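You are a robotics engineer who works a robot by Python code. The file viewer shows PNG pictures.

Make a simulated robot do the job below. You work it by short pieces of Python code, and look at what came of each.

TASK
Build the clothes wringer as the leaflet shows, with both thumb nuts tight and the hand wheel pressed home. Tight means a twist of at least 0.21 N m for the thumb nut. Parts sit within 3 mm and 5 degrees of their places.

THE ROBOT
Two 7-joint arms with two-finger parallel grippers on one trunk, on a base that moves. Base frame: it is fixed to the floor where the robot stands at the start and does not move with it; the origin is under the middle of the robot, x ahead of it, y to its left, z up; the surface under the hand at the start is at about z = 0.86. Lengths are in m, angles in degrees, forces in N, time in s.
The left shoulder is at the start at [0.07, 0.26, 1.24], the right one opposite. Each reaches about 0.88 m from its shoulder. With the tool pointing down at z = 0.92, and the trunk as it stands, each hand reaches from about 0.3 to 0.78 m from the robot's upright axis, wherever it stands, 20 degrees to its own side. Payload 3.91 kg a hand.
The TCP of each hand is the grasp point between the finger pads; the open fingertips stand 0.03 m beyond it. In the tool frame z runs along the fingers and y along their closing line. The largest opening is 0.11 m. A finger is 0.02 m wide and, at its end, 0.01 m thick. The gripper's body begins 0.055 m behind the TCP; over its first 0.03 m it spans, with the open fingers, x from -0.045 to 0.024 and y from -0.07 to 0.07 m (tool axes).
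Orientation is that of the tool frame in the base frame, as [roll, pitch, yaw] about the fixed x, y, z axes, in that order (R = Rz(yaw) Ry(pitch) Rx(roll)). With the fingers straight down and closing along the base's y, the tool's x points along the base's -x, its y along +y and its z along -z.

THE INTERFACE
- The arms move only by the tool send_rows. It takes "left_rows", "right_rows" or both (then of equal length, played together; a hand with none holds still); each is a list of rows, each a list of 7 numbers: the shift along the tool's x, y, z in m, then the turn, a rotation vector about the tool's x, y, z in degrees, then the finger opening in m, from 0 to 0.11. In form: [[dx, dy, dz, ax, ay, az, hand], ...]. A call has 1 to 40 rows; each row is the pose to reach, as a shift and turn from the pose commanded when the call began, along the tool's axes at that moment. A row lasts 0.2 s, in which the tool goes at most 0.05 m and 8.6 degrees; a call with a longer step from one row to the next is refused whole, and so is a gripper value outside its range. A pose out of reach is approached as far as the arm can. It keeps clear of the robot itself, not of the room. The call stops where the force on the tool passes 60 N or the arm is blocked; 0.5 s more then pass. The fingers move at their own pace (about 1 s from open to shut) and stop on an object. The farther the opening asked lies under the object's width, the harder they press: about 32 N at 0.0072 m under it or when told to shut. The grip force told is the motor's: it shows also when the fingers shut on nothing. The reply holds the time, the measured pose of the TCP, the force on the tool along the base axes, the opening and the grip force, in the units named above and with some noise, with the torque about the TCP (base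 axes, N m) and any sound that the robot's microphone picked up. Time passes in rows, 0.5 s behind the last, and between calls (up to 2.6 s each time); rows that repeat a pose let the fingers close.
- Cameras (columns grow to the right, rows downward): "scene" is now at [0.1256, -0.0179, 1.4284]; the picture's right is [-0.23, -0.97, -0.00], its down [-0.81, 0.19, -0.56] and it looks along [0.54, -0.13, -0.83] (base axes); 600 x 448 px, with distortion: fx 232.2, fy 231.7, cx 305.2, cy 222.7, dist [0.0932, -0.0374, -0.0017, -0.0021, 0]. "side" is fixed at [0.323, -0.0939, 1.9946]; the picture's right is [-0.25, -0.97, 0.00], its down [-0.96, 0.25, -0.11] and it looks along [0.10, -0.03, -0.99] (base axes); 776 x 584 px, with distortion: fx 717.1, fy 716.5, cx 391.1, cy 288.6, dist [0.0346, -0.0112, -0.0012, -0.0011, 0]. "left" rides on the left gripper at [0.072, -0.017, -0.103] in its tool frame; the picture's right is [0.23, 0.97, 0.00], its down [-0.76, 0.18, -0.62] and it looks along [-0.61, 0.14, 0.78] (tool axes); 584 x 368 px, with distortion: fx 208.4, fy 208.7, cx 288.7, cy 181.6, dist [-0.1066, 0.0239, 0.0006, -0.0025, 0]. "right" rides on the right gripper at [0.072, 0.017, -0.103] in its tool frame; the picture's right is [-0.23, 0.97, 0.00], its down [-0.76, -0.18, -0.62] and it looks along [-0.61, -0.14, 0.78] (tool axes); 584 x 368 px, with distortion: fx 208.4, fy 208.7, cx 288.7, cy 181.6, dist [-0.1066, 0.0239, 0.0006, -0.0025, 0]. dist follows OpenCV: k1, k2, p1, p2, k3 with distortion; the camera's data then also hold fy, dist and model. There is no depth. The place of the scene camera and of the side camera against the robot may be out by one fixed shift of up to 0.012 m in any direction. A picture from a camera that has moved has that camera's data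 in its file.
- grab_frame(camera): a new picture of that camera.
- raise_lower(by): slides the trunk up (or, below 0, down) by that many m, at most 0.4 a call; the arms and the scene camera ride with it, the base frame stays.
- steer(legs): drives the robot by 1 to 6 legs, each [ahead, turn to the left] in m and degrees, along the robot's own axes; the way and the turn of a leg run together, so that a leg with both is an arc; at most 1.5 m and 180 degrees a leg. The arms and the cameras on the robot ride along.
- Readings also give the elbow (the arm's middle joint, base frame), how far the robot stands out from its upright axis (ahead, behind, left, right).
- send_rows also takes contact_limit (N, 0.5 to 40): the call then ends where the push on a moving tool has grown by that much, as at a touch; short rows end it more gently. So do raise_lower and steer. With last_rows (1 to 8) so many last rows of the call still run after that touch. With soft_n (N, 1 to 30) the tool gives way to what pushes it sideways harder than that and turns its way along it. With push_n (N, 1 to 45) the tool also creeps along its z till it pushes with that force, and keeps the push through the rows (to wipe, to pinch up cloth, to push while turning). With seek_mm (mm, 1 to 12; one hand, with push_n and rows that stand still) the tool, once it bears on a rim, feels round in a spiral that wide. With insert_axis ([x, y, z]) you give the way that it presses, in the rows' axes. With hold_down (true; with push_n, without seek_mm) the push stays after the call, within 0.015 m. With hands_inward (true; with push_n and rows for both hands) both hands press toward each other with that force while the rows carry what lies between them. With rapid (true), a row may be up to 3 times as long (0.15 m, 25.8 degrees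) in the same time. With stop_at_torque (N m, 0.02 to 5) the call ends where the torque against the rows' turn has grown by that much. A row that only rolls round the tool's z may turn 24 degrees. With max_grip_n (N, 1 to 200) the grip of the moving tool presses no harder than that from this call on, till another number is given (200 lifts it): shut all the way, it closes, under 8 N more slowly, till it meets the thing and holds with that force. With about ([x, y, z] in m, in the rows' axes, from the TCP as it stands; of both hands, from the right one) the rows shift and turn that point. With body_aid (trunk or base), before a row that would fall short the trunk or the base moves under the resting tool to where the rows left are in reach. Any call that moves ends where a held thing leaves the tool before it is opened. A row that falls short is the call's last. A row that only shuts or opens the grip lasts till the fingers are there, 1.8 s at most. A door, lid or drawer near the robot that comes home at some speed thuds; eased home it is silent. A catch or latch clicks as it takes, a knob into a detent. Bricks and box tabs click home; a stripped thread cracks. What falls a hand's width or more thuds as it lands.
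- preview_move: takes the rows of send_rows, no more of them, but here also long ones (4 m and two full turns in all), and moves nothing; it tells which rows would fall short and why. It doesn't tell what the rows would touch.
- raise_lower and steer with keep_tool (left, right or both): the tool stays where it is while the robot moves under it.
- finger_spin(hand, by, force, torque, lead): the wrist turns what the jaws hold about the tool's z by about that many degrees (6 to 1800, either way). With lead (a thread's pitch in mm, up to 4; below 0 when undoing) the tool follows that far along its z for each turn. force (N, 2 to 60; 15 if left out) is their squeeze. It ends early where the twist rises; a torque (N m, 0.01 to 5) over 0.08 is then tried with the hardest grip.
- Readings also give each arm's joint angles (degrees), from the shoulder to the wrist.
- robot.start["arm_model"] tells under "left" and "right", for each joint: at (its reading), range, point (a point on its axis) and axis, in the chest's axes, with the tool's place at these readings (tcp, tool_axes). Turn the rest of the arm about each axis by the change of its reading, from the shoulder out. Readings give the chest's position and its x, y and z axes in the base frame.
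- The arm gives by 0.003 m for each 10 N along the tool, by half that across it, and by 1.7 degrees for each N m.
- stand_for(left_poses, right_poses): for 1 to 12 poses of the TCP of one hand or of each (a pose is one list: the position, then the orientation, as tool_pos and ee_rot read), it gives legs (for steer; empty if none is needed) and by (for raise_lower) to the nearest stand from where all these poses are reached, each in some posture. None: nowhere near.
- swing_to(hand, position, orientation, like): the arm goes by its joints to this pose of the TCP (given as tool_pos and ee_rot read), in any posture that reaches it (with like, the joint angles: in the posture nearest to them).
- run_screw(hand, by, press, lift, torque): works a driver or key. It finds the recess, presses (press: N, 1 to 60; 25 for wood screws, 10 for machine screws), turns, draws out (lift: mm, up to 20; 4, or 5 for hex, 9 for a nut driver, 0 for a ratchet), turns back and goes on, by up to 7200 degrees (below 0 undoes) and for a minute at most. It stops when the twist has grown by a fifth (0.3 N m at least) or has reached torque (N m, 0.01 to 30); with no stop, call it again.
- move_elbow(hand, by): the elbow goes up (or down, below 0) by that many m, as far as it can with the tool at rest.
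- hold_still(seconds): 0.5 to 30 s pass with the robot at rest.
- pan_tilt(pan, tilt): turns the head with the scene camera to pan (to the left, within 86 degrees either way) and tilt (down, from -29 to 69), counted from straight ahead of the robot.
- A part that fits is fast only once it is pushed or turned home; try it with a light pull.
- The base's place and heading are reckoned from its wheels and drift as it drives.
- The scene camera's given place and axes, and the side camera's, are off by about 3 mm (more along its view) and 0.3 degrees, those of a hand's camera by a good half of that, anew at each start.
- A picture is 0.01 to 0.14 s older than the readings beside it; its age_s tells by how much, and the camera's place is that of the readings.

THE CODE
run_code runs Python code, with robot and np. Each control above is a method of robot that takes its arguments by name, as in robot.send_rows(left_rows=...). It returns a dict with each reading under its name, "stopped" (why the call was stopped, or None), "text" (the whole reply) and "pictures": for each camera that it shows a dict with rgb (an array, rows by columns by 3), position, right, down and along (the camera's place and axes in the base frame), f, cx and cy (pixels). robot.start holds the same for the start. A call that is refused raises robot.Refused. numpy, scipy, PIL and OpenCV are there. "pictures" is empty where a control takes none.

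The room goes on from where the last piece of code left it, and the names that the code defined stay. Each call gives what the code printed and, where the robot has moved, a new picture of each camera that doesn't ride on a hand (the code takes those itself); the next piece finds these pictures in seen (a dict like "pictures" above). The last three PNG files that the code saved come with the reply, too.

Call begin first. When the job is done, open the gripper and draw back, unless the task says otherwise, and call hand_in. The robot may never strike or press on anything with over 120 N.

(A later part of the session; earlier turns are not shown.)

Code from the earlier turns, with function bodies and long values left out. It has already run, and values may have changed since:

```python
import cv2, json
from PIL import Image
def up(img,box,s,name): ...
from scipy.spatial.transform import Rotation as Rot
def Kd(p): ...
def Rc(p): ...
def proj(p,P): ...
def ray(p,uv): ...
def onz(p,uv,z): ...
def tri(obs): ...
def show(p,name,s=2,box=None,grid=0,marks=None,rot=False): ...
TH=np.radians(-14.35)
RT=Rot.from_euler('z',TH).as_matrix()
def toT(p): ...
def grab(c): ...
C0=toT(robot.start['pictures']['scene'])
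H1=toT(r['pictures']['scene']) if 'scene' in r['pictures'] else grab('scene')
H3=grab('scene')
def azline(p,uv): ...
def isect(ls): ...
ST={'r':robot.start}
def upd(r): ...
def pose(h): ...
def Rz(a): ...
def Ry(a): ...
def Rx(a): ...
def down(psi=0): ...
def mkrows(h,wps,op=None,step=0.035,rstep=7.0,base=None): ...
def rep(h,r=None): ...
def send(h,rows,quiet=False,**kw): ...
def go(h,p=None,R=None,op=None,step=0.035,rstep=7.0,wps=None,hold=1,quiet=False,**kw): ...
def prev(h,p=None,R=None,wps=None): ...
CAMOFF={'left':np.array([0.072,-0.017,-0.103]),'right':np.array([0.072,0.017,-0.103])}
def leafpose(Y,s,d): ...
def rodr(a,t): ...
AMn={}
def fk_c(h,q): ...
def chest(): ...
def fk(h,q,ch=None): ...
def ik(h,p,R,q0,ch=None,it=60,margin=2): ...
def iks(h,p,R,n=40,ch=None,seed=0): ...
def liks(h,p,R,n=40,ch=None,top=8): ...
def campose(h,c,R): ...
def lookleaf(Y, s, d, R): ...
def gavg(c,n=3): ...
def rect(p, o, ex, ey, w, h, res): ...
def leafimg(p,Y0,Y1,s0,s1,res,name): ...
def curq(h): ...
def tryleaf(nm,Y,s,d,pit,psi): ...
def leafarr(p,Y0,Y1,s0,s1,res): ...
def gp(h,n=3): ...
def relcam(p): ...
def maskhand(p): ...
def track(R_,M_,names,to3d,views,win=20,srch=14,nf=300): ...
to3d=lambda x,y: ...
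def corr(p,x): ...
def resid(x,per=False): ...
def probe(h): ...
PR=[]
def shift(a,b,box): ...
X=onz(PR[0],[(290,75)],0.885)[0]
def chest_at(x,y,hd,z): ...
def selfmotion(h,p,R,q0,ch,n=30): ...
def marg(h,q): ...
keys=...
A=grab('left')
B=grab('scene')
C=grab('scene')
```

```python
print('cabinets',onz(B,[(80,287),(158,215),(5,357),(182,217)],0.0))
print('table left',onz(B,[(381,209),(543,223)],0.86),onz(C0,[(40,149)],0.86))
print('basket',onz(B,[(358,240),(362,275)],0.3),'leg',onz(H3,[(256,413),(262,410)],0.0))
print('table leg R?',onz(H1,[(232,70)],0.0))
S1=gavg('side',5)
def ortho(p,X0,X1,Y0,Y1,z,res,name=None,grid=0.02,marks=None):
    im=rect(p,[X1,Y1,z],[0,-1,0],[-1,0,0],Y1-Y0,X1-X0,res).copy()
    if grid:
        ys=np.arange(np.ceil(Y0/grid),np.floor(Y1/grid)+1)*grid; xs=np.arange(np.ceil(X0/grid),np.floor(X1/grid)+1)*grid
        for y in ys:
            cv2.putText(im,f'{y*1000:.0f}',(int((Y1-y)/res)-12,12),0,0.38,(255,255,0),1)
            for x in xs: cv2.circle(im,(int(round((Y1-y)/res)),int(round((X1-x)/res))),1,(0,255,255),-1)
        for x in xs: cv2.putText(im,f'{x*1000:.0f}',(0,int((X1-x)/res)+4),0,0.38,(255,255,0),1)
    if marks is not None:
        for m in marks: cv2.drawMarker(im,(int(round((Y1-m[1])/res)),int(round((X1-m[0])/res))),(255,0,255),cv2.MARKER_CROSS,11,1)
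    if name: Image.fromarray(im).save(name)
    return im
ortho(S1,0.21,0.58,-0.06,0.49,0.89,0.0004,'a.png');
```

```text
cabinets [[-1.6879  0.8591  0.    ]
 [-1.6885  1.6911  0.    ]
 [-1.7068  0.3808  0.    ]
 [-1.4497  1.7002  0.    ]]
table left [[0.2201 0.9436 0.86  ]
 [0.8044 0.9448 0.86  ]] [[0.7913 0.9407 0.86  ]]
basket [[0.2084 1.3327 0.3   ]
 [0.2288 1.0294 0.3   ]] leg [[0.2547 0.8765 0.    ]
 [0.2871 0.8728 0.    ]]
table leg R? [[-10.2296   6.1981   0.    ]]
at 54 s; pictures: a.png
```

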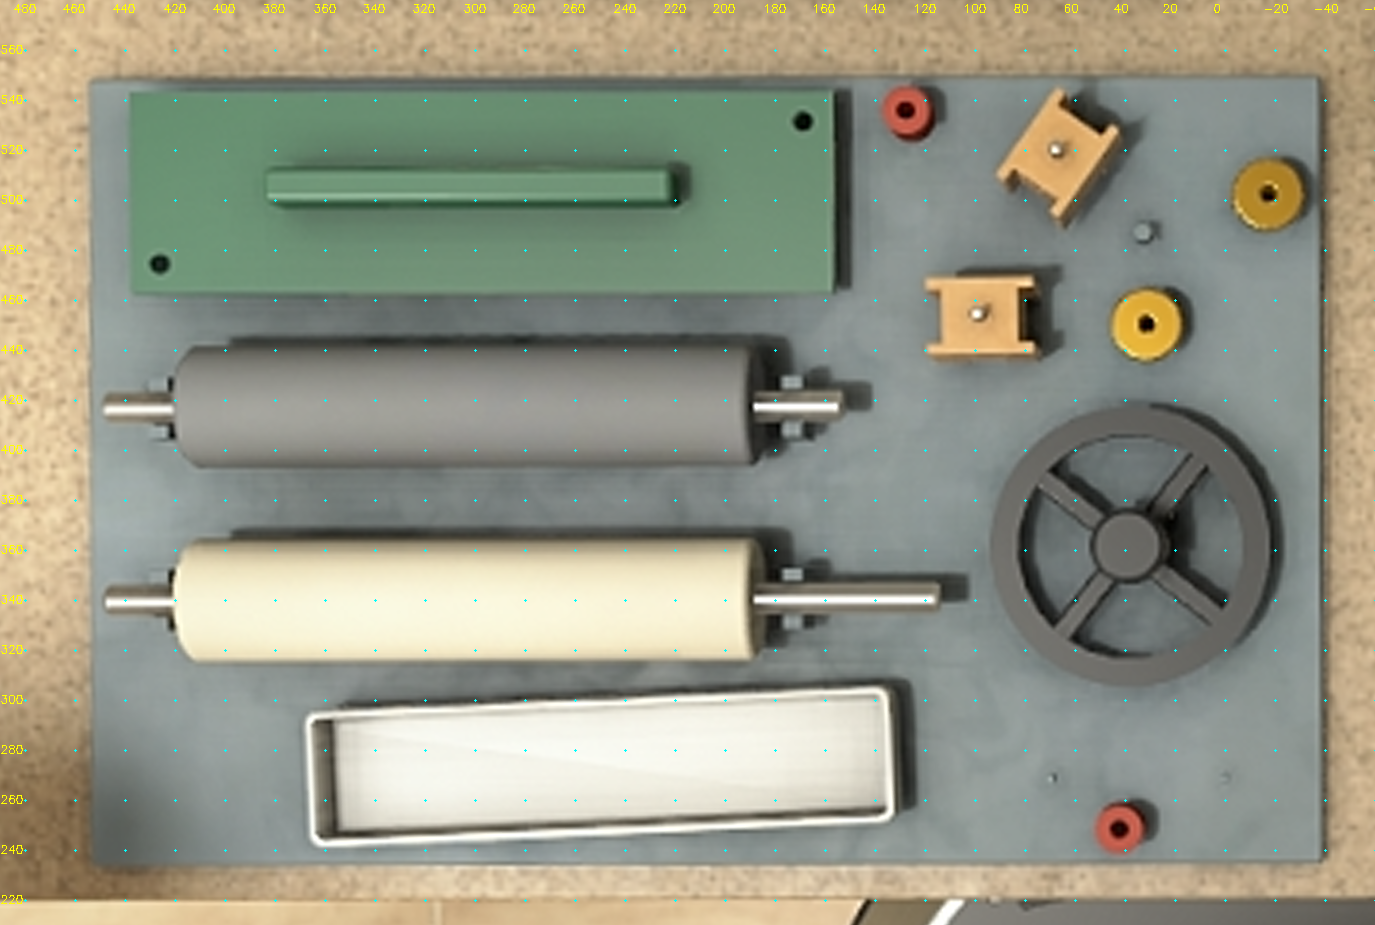

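```python
r=upd(robot.steer(legs=[[0,10]])); rep('right'); print(r['robot x, y, heading'],r['stands out'])
VR=[]
go('right',[0.53,-0.25,1.14],down(30),hold=2); VR.append(gp('right'))
show(VR[0],'a.png',2.5,rot=True)
```

```text
[right] t=55.0 p=[ 0.5465 -0.1777  1.1409] z=[ 0.001  0.002 -1.   ] x=[-0.911 -0.412 -0.002] F=[-0.9 -0.2 -0.8] T=[ 0.01 -0.01  0.  ] op=0.11 gf=0.1 el=[ 0.397 -0.341  1.516] q=[-22.6, 144.5, 16.3, 122.4, -46.7, 31.2, 154.5]  
[-0.0004, 0.0023, 10.1] [0.477, 0.284, 0.67, 0.555]
[right] t=56.1 p=[ 0.53   -0.2445  1.14  ] z=[ 0.001 -0.005 -1.   ] x=[-0.867 -0.498  0.002] F=[ 0.4 -0.2  0.7] T=[-0.01 -0.    0.01] op=0.11 gf=0.0 el=[ 0.369 -0.418  1.486] q=[-14.1, 132.5, 12.9, 125.8, -59.3, 29.0, 138.8]  right joints allow a turn about the tool's z of: [30.0, -310.0] | the right forearm leant on something, up to 21 N
at 56 s; pictures: scene, side, a.png
```

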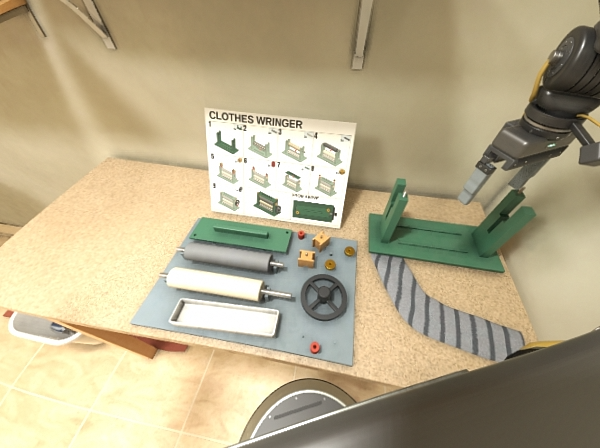

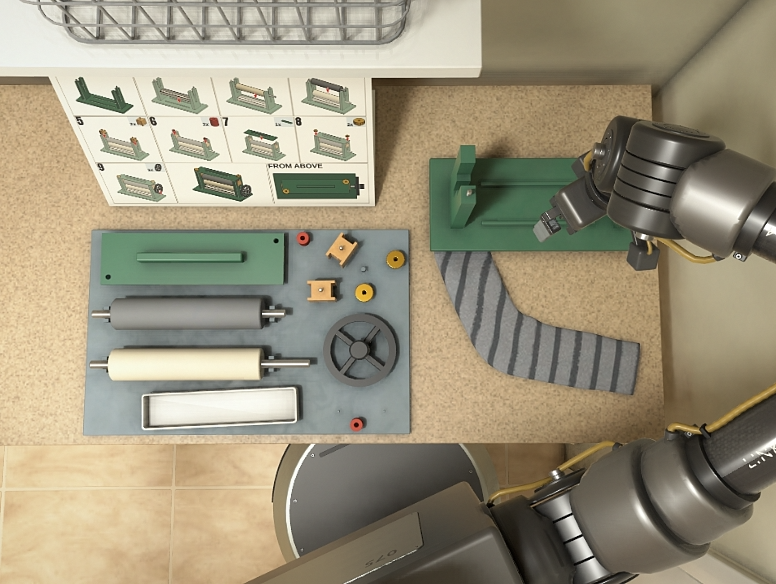

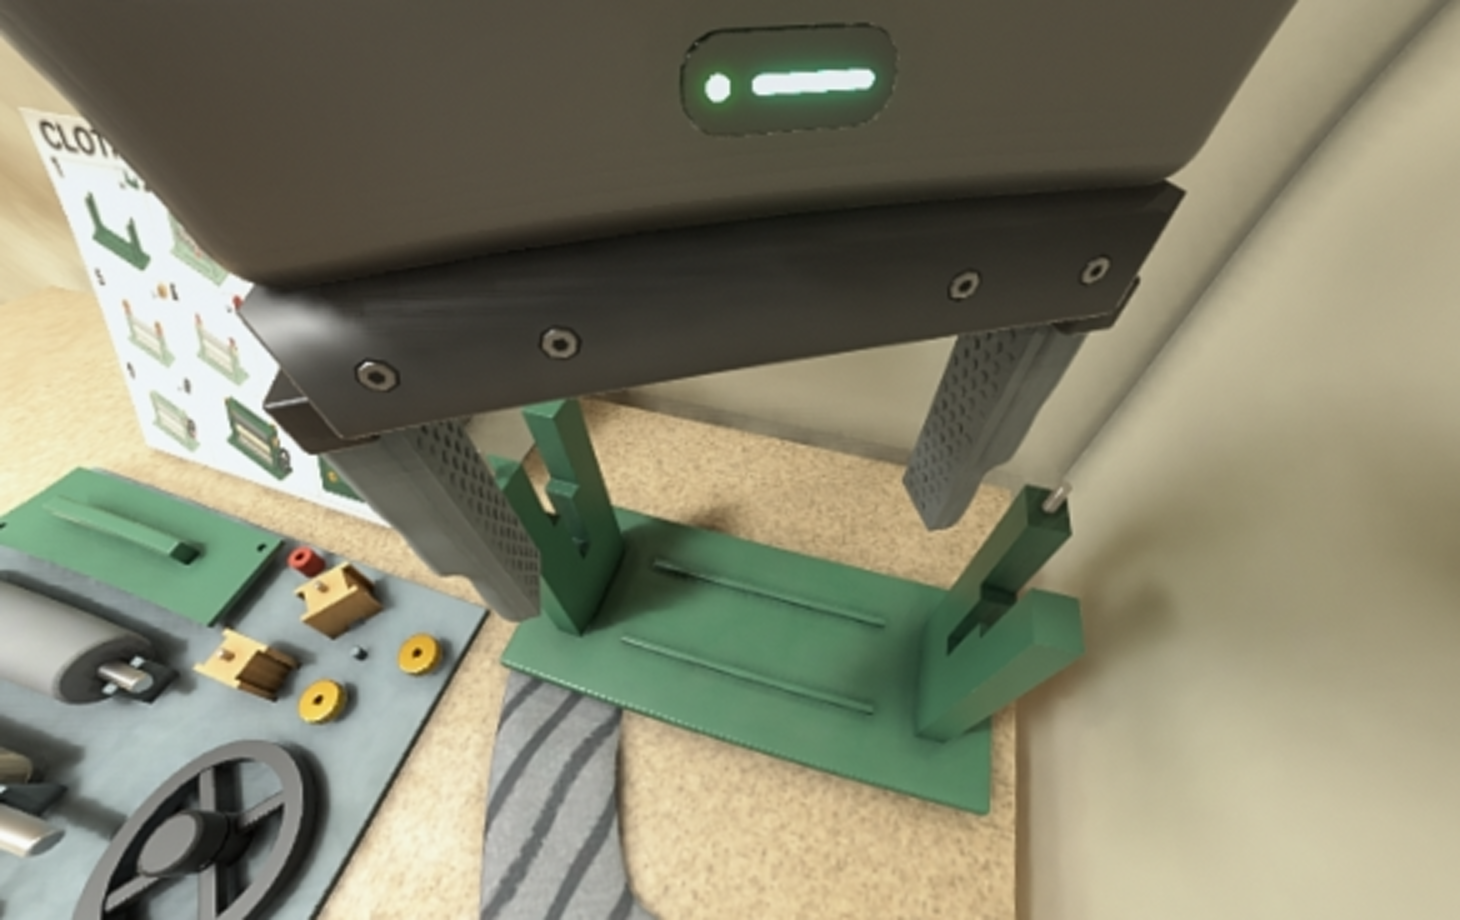

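```python
r=upd(robot.move_elbow(hand='right',by=0.04)); rep('right'); print(r['stands out'])
r=upd(robot.hold_still(seconds=0.5)); rep('right')
print(fk('right',curq('right'))[2])
```

```text
[right] t=57.1 p=[ 0.5299 -0.2479  1.1399] z=[ 0.001  0.002 -1.   ] x=[-0.864 -0.504 -0.002] F=[ 0.5  0.  -0.2] T=[ 0.02  0.01 -0.02] op=0.11 gf=0.1 el=[ 0.357 -0.384  1.522] q=[-12.9, 141.1, 2.0, 125.8, -45.7, 29.8, 139.4]  the right forearm leant on something, up to 19 N
[0.434, 0.284, 0.672, 0.578]
[right] t=57.6 p=[ 0.5299 -0.2469  1.1405] z=[ 0.002  0.001 -1.   ] x=[-0.863 -0.505 -0.002] F=[-1.1 -0.1  0.8] T=[ 0.01  0.02 -0.03] op=0.11 gf=0.0 el=[ 0.355 -0.384  1.523] q=[-12.7, 141.0, 2.0, 126.0, -45.7, 29.7, 139.4]  
[[ 0.1412 -0.1419  1.2424]
 [ 0.171  -0.2079  1.2424]
 [ 0.2182 -0.2649  1.3286]
 [ 0.3555 -0.3846  1.5233]
 [ 0.4908 -0.2403  1.398 ]
 [ 0.5287 -0.2472  1.3308]
 [ 0.5288 -0.2473  1.2758]]
at 58 s; pictures: scene, side
```

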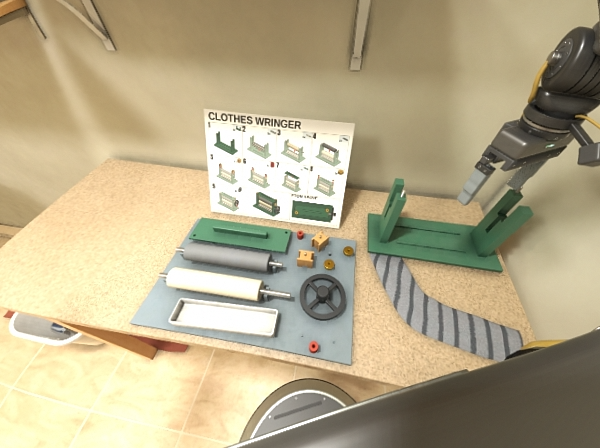

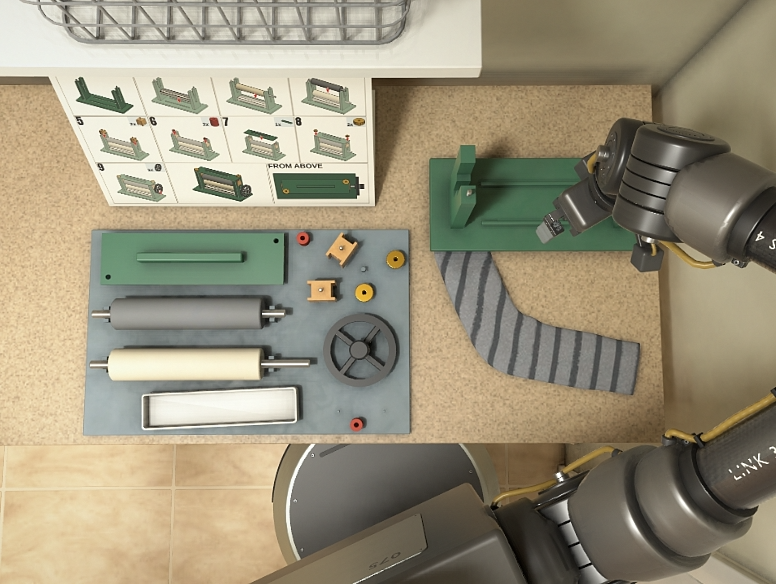

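```python
def base():
    x,y,h=ST['r']['robot x, y, heading']; p=RT.T@np.array([x,y,0]); return np.array([p[0],p[1],h-np.degrees(TH)])
def drive(legs,**kw):
    r=upd(robot.steer(legs=[[float(a),float(b)] for a,b in legs],**kw)); print('base',base(),'out',r['stands out'],r['stopped']); rep('left'); rep('right'); return r
drive([[-0.11,13]])
```

```text
base [-0.0954 -0.0605 37.65  ] out [0.434, 0.284, 0.672, 0.578] None
[left] t=59.5 p=[-0.1081  0.4906  1.1504] z=[-0.001  0.004 -1.   ] x=[0.733 0.68  0.002] F=[-0.4  0.4  0. ] T=[-0.02 -0.01  0.01] op=0.11 gf=0.1 el=[-0.351  0.493  1.415] q=[167.6, 63.9, -146.7, 135.8, -83.5, 30.9, -27.2]  
[right] t=59.5 p=[ 0.4779 -0.1747  1.1404] z=[-0.001 -0.004 -1.   ] x=[-0.726 -0.688  0.003] F=[-0.6 -0.8 -0.1] T=[-0.01  0.04 -0.01] op=0.11 gf=0.1 el=[ 0.34  -0.348  1.526] q=[-12.7, 141.0, 2.0, 125.9, -45.9, 29.8, 139.8]
at 60 s; pictures: scene, side
```

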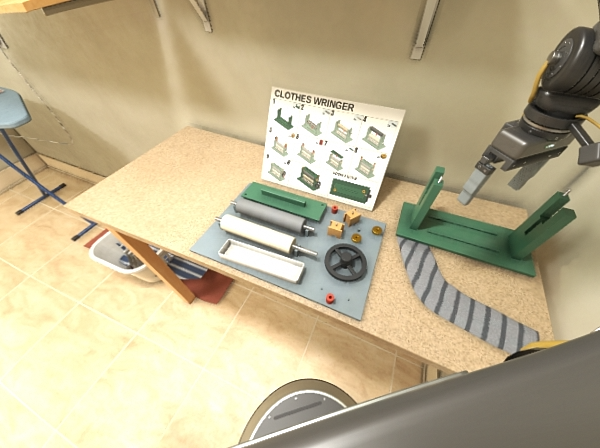

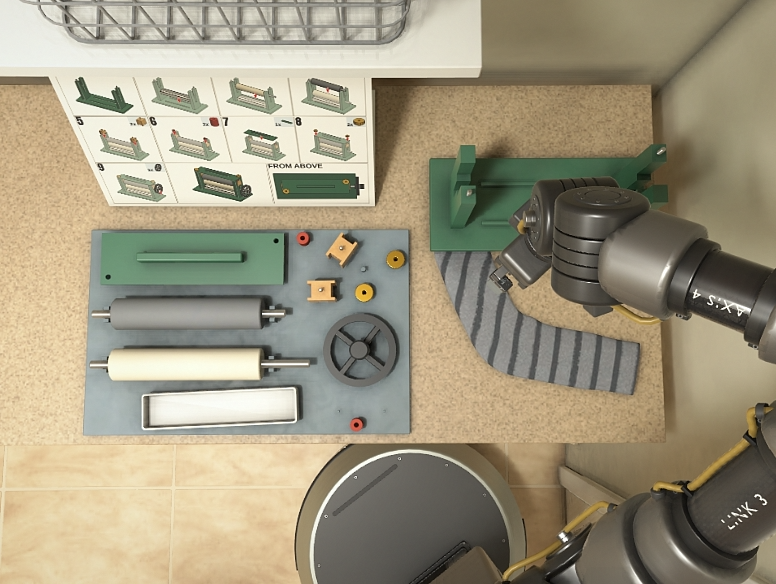

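```python
drive([[0,70],[0.55,0]])
S2=gavg('side',5)
show(S2,'a.png',5,(415,130,690,270),grid=20)
```

```text
base [ -0.2936   0.4502 111.45  ] out [0.434, 0.284, 0.673, 0.578] None
[left] t=66.2 p=[-0.8228  0.5928  1.1503] z=[-0.002 -0.001 -1.   ] x=[-0.442  0.897 -0.   ] F=[-0.8 -0.4  0.2] T=[-0.02 -0.01 -0.02] op=0.11 gf=0.0 el=[-0.895  0.357  1.415] q=[167.6, 63.9, -146.7, 135.7, -83.6, 30.8, -27.3]  
[right] t=66.2 p=[-0.0174  0.9644  1.1393] z=[ 0.003 -0.002 -1.   ] x=[ 0.45  -0.893  0.003] F=[ 0.1 -0.4  0.8] T=[-0.01  0.01 -0.03] op=0.11 gf=0.3 el=[0.111 0.784 1.523] q=[-12.7, 141.0, 2.0, 126.0, -45.9, 29.8, 139.8]
at 66 s; pictures: scene, side, a.png
```

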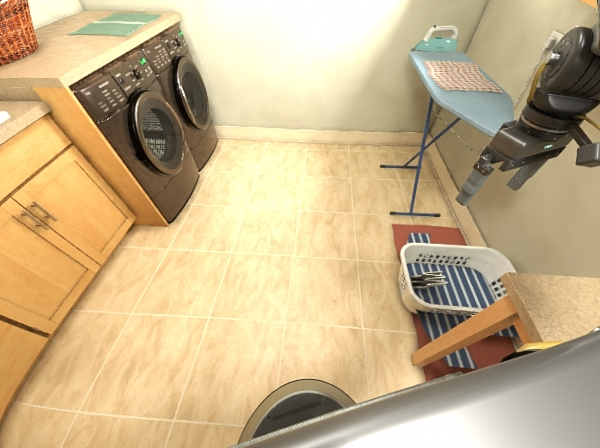

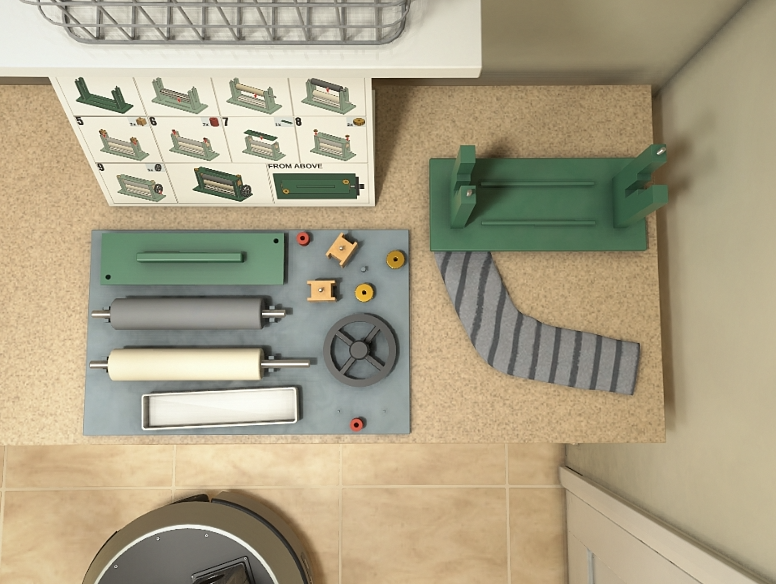

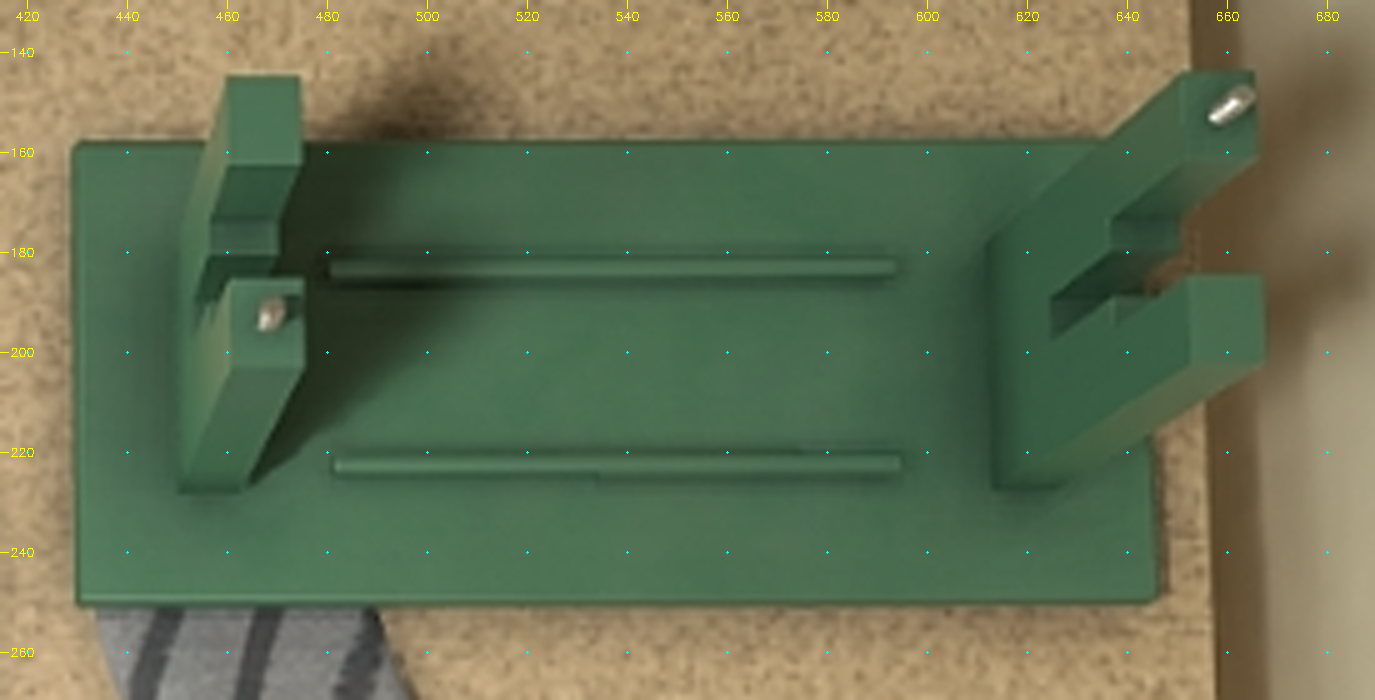

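```python
def toB(p,R): return [float(v) for v in RT@np.array(p)],[float(v) for v in Rot.from_matrix(RT@R).as_euler('xyz',degrees=True)]
def inchest(p,psi):
    c,A=chest(); b=base(); return np.array([b[0],b[1],0])+Rz(b[2])@np.array(p),down(psi+b[2])
def swing(h,p,R,like):
    P,E=toB(p,R); r=upd(robot.swing_to(hand=h,position=P,orientation=E,like=[float(v) for v in like])); rep(h); return r
p,R=inchest([0.44,-0.17,1.13],120)
q,ok=ik('right',p,R,[122,25,-120,108,-62,25,40]); print(q,ok,fk('right',q)[2][3])
try: swing('right',p,R,q)
except robot.Refused as e: print('refused',e)
p,R=inchest([0.40,0.20,1.13],180)
prev('left',p,R); go('left',p,R)
```

```text
[ 129.1783   24.6119 -113.1434  121.4056  -66.6264   27.1873   65.0396] True [-0.0588  0.9228  1.4567]
refused it found no way there; nothing moved
every row is in reach
[left] t=68.4 p=[-0.6271  0.7456  1.1315] z=[ 0.002  0.005 -1.   ] x=[-0.361  0.933  0.003] F=[ 0.1 -0.3  0.4] T=[-0.01 -0.03 -0.01] op=0.11 gf=0.0 el=[-0.798  0.594  1.482] q=[137.2, 28.4, -120.4, 132.0, -58.6, 26.6, 9.9]  left joints allow a turn about the tool's z of: [180.0, -160.0]
at 68 s; pictures: scene, side
```

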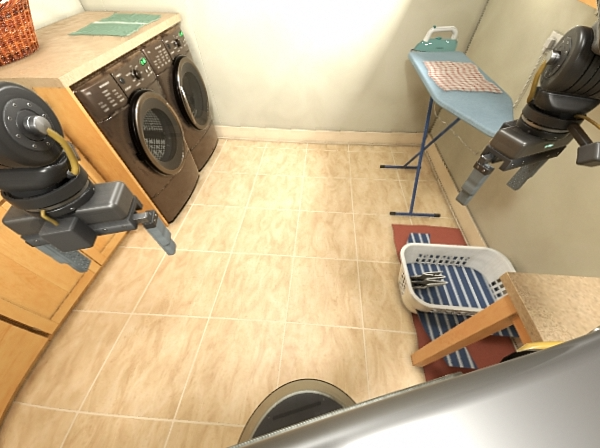

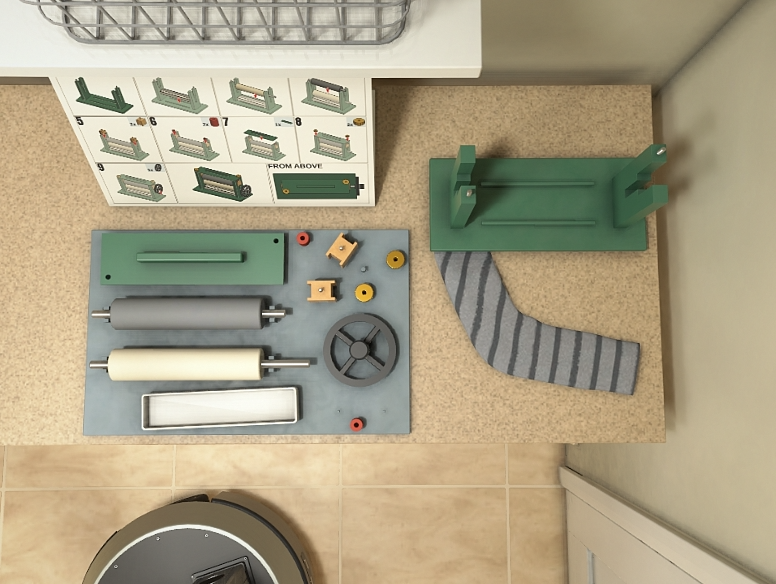

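```python
stages=[[25,115,-35,115,-55,15,110],[65,92,-75,110,-65,8,90],[100,65,-108,110,-68,12,75],[129,25,-113,121,-66,27,65]]
qa=curq('right')
for qb in stages:
    qb=np.array(qb,float)
    for t in (0.5,1.0):
        p,R,pts,_=fk('right',qa+(qb-qa)*t); print(np.round(p,2),np.round(R[:,2],2),'el',np.round(pts[3],2),'w',np.round(pts[4],2))
    qa=qb
```

```text
[0.09 0.99 1.14] [-0.09  0.18 -0.98] el [0.2  0.72 1.47] w [0.09 0.91 1.39]
[0.14 0.99 1.08] [-0.16  0.26 -0.95] el [0.26 0.7  1.38] w [0.17 0.91 1.33]
[0.13 0.98 1.  ] [-0.26  0.19 -0.95] el [0.28 0.71 1.3 ] w [0.19 0.92 1.26]
[0.07 0.99 0.95] [-0.31  0.09 -0.95] el [0.27 0.76 1.24] w [0.15 0.96 1.2 ]
[-0.03  1.    0.94] [-0.36 -0.03 -0.93] el [0.22 0.84 1.23] w [0.06 1.   1.19]
[-0.1   1.01  0.97] [-0.27 -0.09 -0.96] el [0.16 0.9  1.27] w [-0.03  1.02  1.23]
[-0.23  0.99  1.06] [-0.21 -0.1  -0.97] el [0.06 0.95 1.35] w [-0.17  0.99  1.32]
[-0.3   0.92  1.13] [-0.02 -0.   -1.  ] el [-0.06  0.92  1.46] w [-0.28  0.89  1.39]
at 68 s; pictures: none, as the robot has not moved
```

```python
upd(robot.raise_lower(by=0.08))
for qb in stages:
    p,R,pts,_=fk('right',np.array(qb,float))
    try: swing('right',p,R,qb)
    except robot.Refused as e: print('refused',e); break
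print(ST['r']['chest position'])
```

```text
[right] t=71.8 p=[0.1444 0.9923 1.1548] z=[-0.163  0.256 -0.953] x=[ 0.337 -0.893 -0.297] F=[ 0.  -0.4 -0.1] T=[ 0.03  0.02 -0.01] op=0.11 gf=0.1 el=[0.263 0.702 1.465] q=[24.8, 115.0, -35.3, 114.8, -54.6, 15.2, 109.9]  
[right] t=73.8 p=[0.0731 0.9909 1.0271] z=[-0.31   0.086 -0.947] x=[ 0.601 -0.754 -0.266] F=[ 0.5 -0.1 -0.7] T=[ 0.02 -0.    0.01] op=0.11 gf=0.0 el=[0.268 0.764 1.326] q=[53.4, 92.2, -64.1, 110.0, -64.1, 8.3, 90.0]  
[right] t=76.0 p=[-0.0966  1.0147  1.0477] z=[-0.268 -0.089 -0.959] x=[ 0.956 -0.149 -0.254] F=[0.  0.2 0.7] T=[-0.02 -0.01  0.  ] op=0.11 gf=0.0 el=[0.162 0.903 1.35 ] q=[102.1, 65.0, -110.7, 110.4, -66.8, 12.3, 75.3]  
[right] t=78.0 p=[-0.2976  0.9215  1.2102] z=[-0.023 -0.006 -1.   ] x=[ 0.623  0.782 -0.019] F=[0.8 0.3 0. ] T=[-0.01  0.03  0.01] op=0.11 gf=0.1 el=[-0.053  0.931  1.527] q=[126.8, 25.8, -109.9, 121.2, -68.9, 26.2, 64.7]  
[-0.1736, 0.5089, 1.3232]
at 78 s; pictures: scene, side
```

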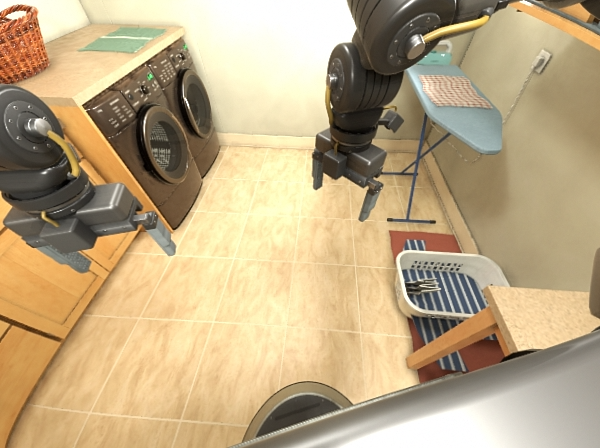

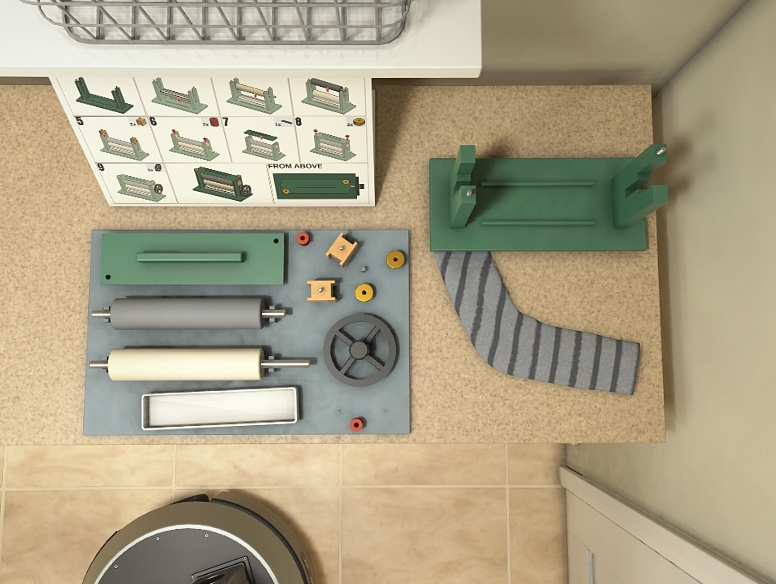

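```python
BOXES={'shelf':([0.577,-0.087,1.417],[0.9,1.0,1.436]),'basket':([0.59,-0.02,1.436],[0.9,0.45,1.62]),'wall':([-3,-1,0],[1,-0.488,3]),'back':([0.82,-1,0],[1.5,3,3]),'table':([0.218,-0.437,0.8],[0.8,0.944,0.86])}
def spheres(h,q,ch=None):
    p,R,pts,_=fk(h,q,ch); S=[]
    for t in (0,0.33,0.66): S.append((pts[1]+(pts[3]-pts[1])*t,0.065))
    S.append((pts[3],0.075))
    S.append(((pts[3]+pts[4])/2,0.055)); S.append((pts[4],0.062)); S.append((pts[5],0.055)); S.append((p-0.11*R[:,2],0.05))
    S.append((p+R@CAMOFF[h]-0.01*R[:,2],0.028))
    for sy in (-1,1): S.append((p+R@np.array([-0.01,sy*0.05,-0.08]),0.035))
    return S
def clear(h,q,ch=None):
    S=spheres(h,q,ch); out={}
    for k,(lo,hi) in BOXES.items():
        out[k]=round(float(min(np.linalg.norm(np.maximum(0,np.maximum(np.array(lo)-c,c-np.array(hi))))-r for c,r in S)),3)
    return out
def cost(h,q):
    rng=AMn[h]['rng']; return np.sum(np.abs((q-rng.mean(1))/(np.ptp(rng,axis=1)/2))[:6]**6)
def best(h,p,R,ch=None,q0=None):
    sm=selfmotion(h,p,R,[115,30,-120,100,-60,20,30] if q0 is None else q0,ch,10)
    if not sm: return None,None
    return min(sm,key=lambda q:cost(h,q)),sm
def evalstand(h,x,y,hd,z,keys):
    ch=chest_at(x,y,hd,z); print('stand',h,x,y,hd,z)
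    for k,(p,R) in keys.items():
        b,sm=best(h,p,R,ch)
        if b is None: print('  ',k,'none'); continue
        c=clear(h,b,ch); w=[clear(h,q,ch) for q in sm]
        print('  ',k,np.round(b),'m',round(marg(h,b)),'el',np.round(fk(h,b,ch)[2][3],2),'wall',c['wall'],min(v['wall'] for v in w),'shelf',min(c['shelf'],c['basket']),min(min(v['shelf'],v['basket']) for v in w))
K1={'mid':([0.595,-0.245,0.9],down(90)),'midUp':([0.595,-0.245,1.12],down(90)),'L':([0.595,-0.118,1.11],down(180)),'Lnut':([0.566,-0.118,1.1],down(180)),'R':([0.595,-0.372,1.11],down(180)),'Rnut':([0.624,-0.372,1.1],down(180))}
for st in [(0.1,0.22,0,1.24),(0.12,0.15,0,1.2),(0.1,0.2,-15,1.24),(0.1,0.1,15,1.24)]: evalstand('right',*st,K1)
```

```text
stand right 0.1 0.22 0 1.24
   mid [  98.   57. -120.   94.  -67.    3.   37.] m 17 el [ 0.4  -0.34  1.26] wall 0.072 0.065 shelf 0.232 0.217
   midUp [ 136.   50. -137.   97.  -78.   26.   38.] m 6 el [ 0.36 -0.32  1.41] wall 0.095 0.089 shelf 0.074 0.073
   L [ 130.   41. -127.  109.  -73.   25.  -28.] m 11 el [ 0.41 -0.27  1.42] wall 0.142 0.131 shelf -0.012 -0.013
   Lnut [ 130.   45. -125.  116.  -73.   22.  -24.] m 11 el [ 0.4  -0.29  1.41] wall 0.125 0.115 shelf 0.008 0.006
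   R [ 135.   54. -145.   75.  -81.   27.  -79.] m 2 el [ 0.35 -0.34  1.39] wall 0.031 0.031 shelf 0.193 0.193
   Rnut [ 129.   50. -145.   68.  -78.   31.  -81.] m 2 el [ 0.39 -0.32  1.38] wall 0.031 0.031 shelf 0.191 0.191
stand right 0.12 0.15 0 1.2
   mid [ 106.   53. -122.  108.  -68.    3.   53.] m 16 el [ 0.44 -0.4   1.25] wall 0.018 0.007 shelf 0.232 0.231
   midUp [ 144.   44. -139.  108.  -73.   32.   53.] m 8 el [ 0.38 -0.36  1.42] wall 0.055 0.041 shelf 0.078 0.078
   L [ 136.   34. -125.  114.  -69.   31.  -15.] m 15 el [ 0.43 -0.3   1.42] wall 0.115 0.098 shelf -0.004 -0.007
   Lnut [ 136.   36. -123.  122.  -68.   29.  -10.] m 16 el [ 0.43 -0.31  1.42] wall 0.1 0.084 shelf 0.018 0.015
   R [ 144.   53. -145.   92.  -82.   29.  -64.] m 2 el [ 0.35 -0.4   1.38] wall 0.013 0.013 shelf 0.194 0.194
   Rnut [ 139.   49. -145.   86.  -79.   31.  -66.] m 2 el [ 0.38 -0.38  1.38] wall 0.028 0.023 shelf 0.194 0.194
stand right 0.1 0.2 -15 1.24
   mid [  95.   30. -117.   78.  -66.    9.   34.] m 18 el [ 0.39 -0.32  1.25] wall 0.096 0.088 shelf 0.229 0.205
   midUp [ 125.   26. -131.   83.  -70.   34.   37.] m 14 el [ 0.35 -0.28  1.42] wall 0.128 0.112 shelf 0.069 0.069
   L [ 124.   17. -124.   92.  -66.   31.  -33.] m 18 el [ 0.38 -0.23  1.43] wall 0.178 0.158 shelf -0.008 -0.014
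   Lnut [ 124.   21. -122.  101.  -66.   27.  -28.] m 18 el [ 0.37 -0.26  1.43] wall 0.158 0.137 shelf 0.011 0.005
   R [ 121.   28. -140.   62.  -72.   39.  -77.] m 7 el [ 0.35 -0.31  1.4 ] wall 0.031 0.031 shelf 0.182 0.181
   Rnut [ 117.   23. -145.   52.  -70.   46.  -80.] m 2 el [ 0.39 -0.28  1.38] wall 0.031 0.031 shelf 0.177 0.177
stand right 0.1 0.1 15 1.24
   mid [  95.   71. -114.  117.  -72.   -7.   60.] m 12 el [ 0.47 -0.43  1.24] wall -0.016 -0.021 shelf 0.236 0.235
   midUp [ 152.   62. -142.  122.  -82.   24.   64.] m 2 el [ 0.43 -0.42  1.4 ] wall -0.006 -0.006 shelf 0.087 0.087
   L [ 136.   48. -127.  126.  -72.   23.   -2.] m 12 el [ 0.5  -0.34  1.42] wall 0.078 0.069 shelf -0.006 -0.007
   Lnut [ 136.   49. -125.  134.  -72.   22.    4.] m 10 el [ 0.5  -0.34  1.42] wall 0.07 0.061 shelf 0.013 0.013
   R none
   Rnut none
at 78 s; pictures: none, as the robot has not moved
```

```python
G={'R':RT.copy(),'t':np.zeros(3)}
def P2T(p): return G['R'].T@np.array(p,float)+G['t']
def V2T(v): return G['R'].T@np.array(v,float)
def toT(p):
    q=dict(p); q['position']=P2T(p['position'])
    for k in ('right','down','along'): q[k]=V2T(p[k])
    return q
def pose(h):
    r=ST['r']; return P2T(r[h+'_tool_pos']), G['R'].T@Rot.from_euler('xyz',r[h+'_ee_rot'],degrees=True).as_matrix()
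def chest():
    r=ST['r']; return P2T(r['chest position']),G['R'].T@np.array(r['chest axes']).T
def base():
    x,y,h=ST['r']['robot x, y, heading']; p=P2T([x,y,0]); return np.array([p[0],p[1],h-np.degrees(np.arctan2(G['R'][1,0],G['R'][0,0]))])
def toB(p,R): return [float(v) for v in G['R']@(np.array(p)-G['t'])],[float(v) for v in Rot.from_matrix(G['R']@R).as_euler('xyz',degrees=True)]
def force(h): return V2T(ST['r'][h+'_force'])
def torque(h): return V2T(ST['r'][h+'_ft_torque'])
def rep(h,r=None):
    r=ST['r'] if r is None else r
    p,R=pose(h)
    extra=[l for l in r['text'].split('\n') if not l.startswith(('time_s','left_','right_','trunk travel','robot x','stands out','chest ','head pan')) and 'joints allow a turn' not in l]
    c=clear(h,curq(h)); cm={k:v for k,v in c.items() if v<0.06}
    print(f"[{h}] t={r['time_s']} p={p} z={np.round(R[:,2],3)} x={np.round(R[:,0],3)} F={np.round(force(h),1)} T={np.round(torque(h),2)} op={r[h+'_opening']} gf={r[h+'_gripper_force']} el={np.round(P2T(r[h+'_elbow']),2)} q={np.round(r[h+'_joint angles']).astype(int)} {cm if cm else ''}", ('STOP:'+str(r['stopped'])) if r['stopped'] else '', ' | '.join(extra))
def trunk_to(z,**kw):
    r=upd(robot.raise_lower(by=float(z-ST['r']['chest position'][2]),**kw)); print('chest z',r['chest position'][2],r['stopped']); return r
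trunk_to(1.24)
p,R=inchest([0.37,-0.17,1.02],150); prev('right',p,R); go('right',p,R)
p,R=inchest([0.37,0.17,1.02],200); prev('left',p,R); go('left',p,R)
b=base(); d=np.array([-0.04,0.235])-b[:2]; a=np.degrees(np.arctan2(d[1],d[0]))
print(a-b[2],np.linalg.norm(d))
drive([[0,a-b[2]],[np.linalg.norm(d),0],[0,-15-a]])
```

```text
chest z 1.2398 None
every row is in reach
[right] t=81.3 p=[-0.2705  0.8559  1.0188] z=[-0.002  0.    -1.   ] x=[0.145 0.989 0.   ] F=[ 0.9 -0.4 -0.2] T=[0.03 0.01 0.02] op=0.11 gf=0.1 el=[-0.08  0.96  1.39] q=[ 116   23 -114  138  -64    6   51]   
every row is in reach
[left] t=82.8 p=[-0.5888  0.7332  1.0188] z=[-0.003 -0.002 -1.   ] x=[-0.665  0.747  0.   ] F=[ 0.6 -0.  -0.8] T=[ 0.01  0.   -0.02] op=0.11 gf=0.1 el=[-0.77  0.68  1.42] q=[ 122   20 -124  137  -54    6   41]   
-151.74962254619282 0.33252642786954806
base [ -0.0627   0.2383 -42.35  ] out [0.472, 0.284, 0.445, 0.46] stopped in leg 2: the robot was blocked (the scanner: something stands in an arm's way); the commanded pose is now the measured one
[left] t=95.5 p=[0.3303 0.1142 1.0198] z=[ 0.001  0.002 -1.   ] x=[ 0.927 -0.375  0.   ] F=[0.  0.2 0.3] T=[ 0.   -0.02  0.  ] op=0.11 gf=0.0 el=[0.47 0.25 1.42] q=[ 122   20 -124  137  -54    6   41] {'shelf': 0.03, 'basket': 0.044} STOP:stopped in leg 2: the robot was blocked (the scanner: something stands in an arm's way); the commanded pose is now the measured one stops so far: 1 | stopped in leg 2: the robot was blocked (the scanner: something stands in an arm's way); the commanded pose is now the measured one
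[right] t=95.5 p=[ 0.1007 -0.1373  1.0184] z=[ 0.003  0.003 -1.   ] x=[ 0.31  -0.951 -0.002] F=[-0.1 -0.9 -0.1] T=[-0.01  0.01 -0.03] op=0.11 gf=0.1 el=[-0.02 -0.31  1.38] q=[ 116   23 -114  138  -64    6   51]  STOP:stopped in leg 2: the robot was blocked (the scanner: something stands in an arm's way); the commanded pose is now the measured one stops so far: 1 | stopped in leg 2: the robot was blocked (the scanner: something stands in an arm's way); the commanded pose is now the measured one
at 95 s; pictures: scene, side
```

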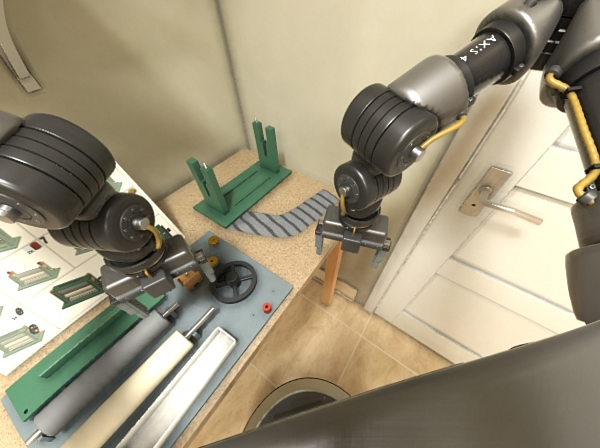

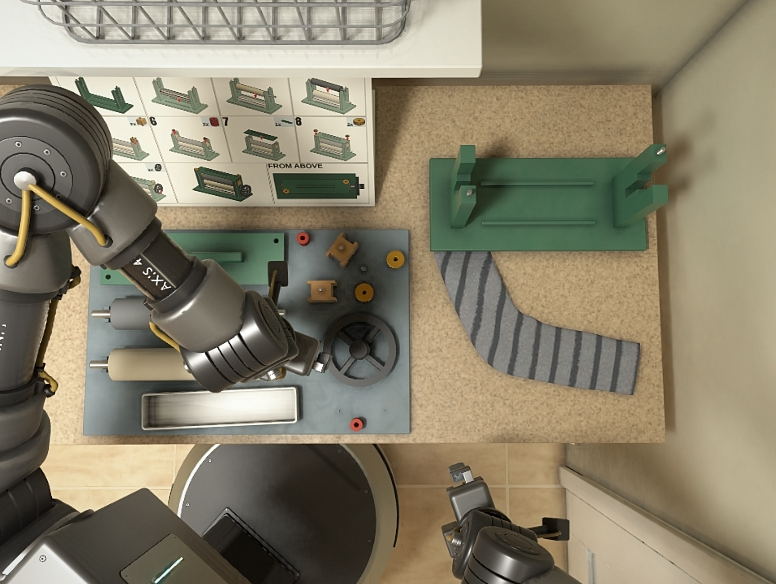

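```python
drive([[0,30]])
MATC=onz(S2,[(83.7,434.3),(410.2,433.2),(408.9,229.8),(91.8,229.8)],0.864); print(MATC)
C1=gavg('scene')
show(C1,'a.png',3,(100,150,520,400),grid=20,marks=proj(C1,MATC))
Image.fromarray(np.vstack([np.hstack([cv2.resize(S2['rgb'][int(v)-10:int(v)+11,int(u)-10:int(u)+11],None,fx=14,fy=14,interpolation=cv2.INTER_CUBIC) for u,v in [(84,434),(410,433),(409,230),(92,230)]])])).save('b.png')
```

```text
base [ -0.0605   0.2372 -10.95  ] out [0.472, 0.284, 0.444, 0.46] None
[left] t=97.5 p=[0.3376 0.3332 1.019 ] z=[-0.     0.002 -1.   ] x=[ 0.987  0.161 -0.   ] F=[-0.2  0.5  0.3] T=[-0.02  0.    0.  ] op=0.11 gf=0.1 el=[0.39 0.52 1.42] q=[ 122   20 -124  137  -54    6   41]   stops so far: 1
[right] t=97.5 p=[ 0.2706 -0.0009  1.0188] z=[-0.     0.002 -1.   ] x=[ 0.756 -0.654 -0.002] F=[ 0.7 -0.6 -0.5] T=[-0.02 -0.01 -0.05] op=0.11 gf=0.0 el=[ 0.26 -0.21  1.38] q=[ 116   23 -114  138  -64    6   51]   stops so far: 1
[[ 0.2327  0.4622  0.864 ]
 [ 0.2331 -0.0406  0.864 ]
 [ 0.5536 -0.0395  0.864 ]
 [ 0.5527  0.4644  0.864 ]]
at 98 s; pictures: scene, side, a.png, b.png
```

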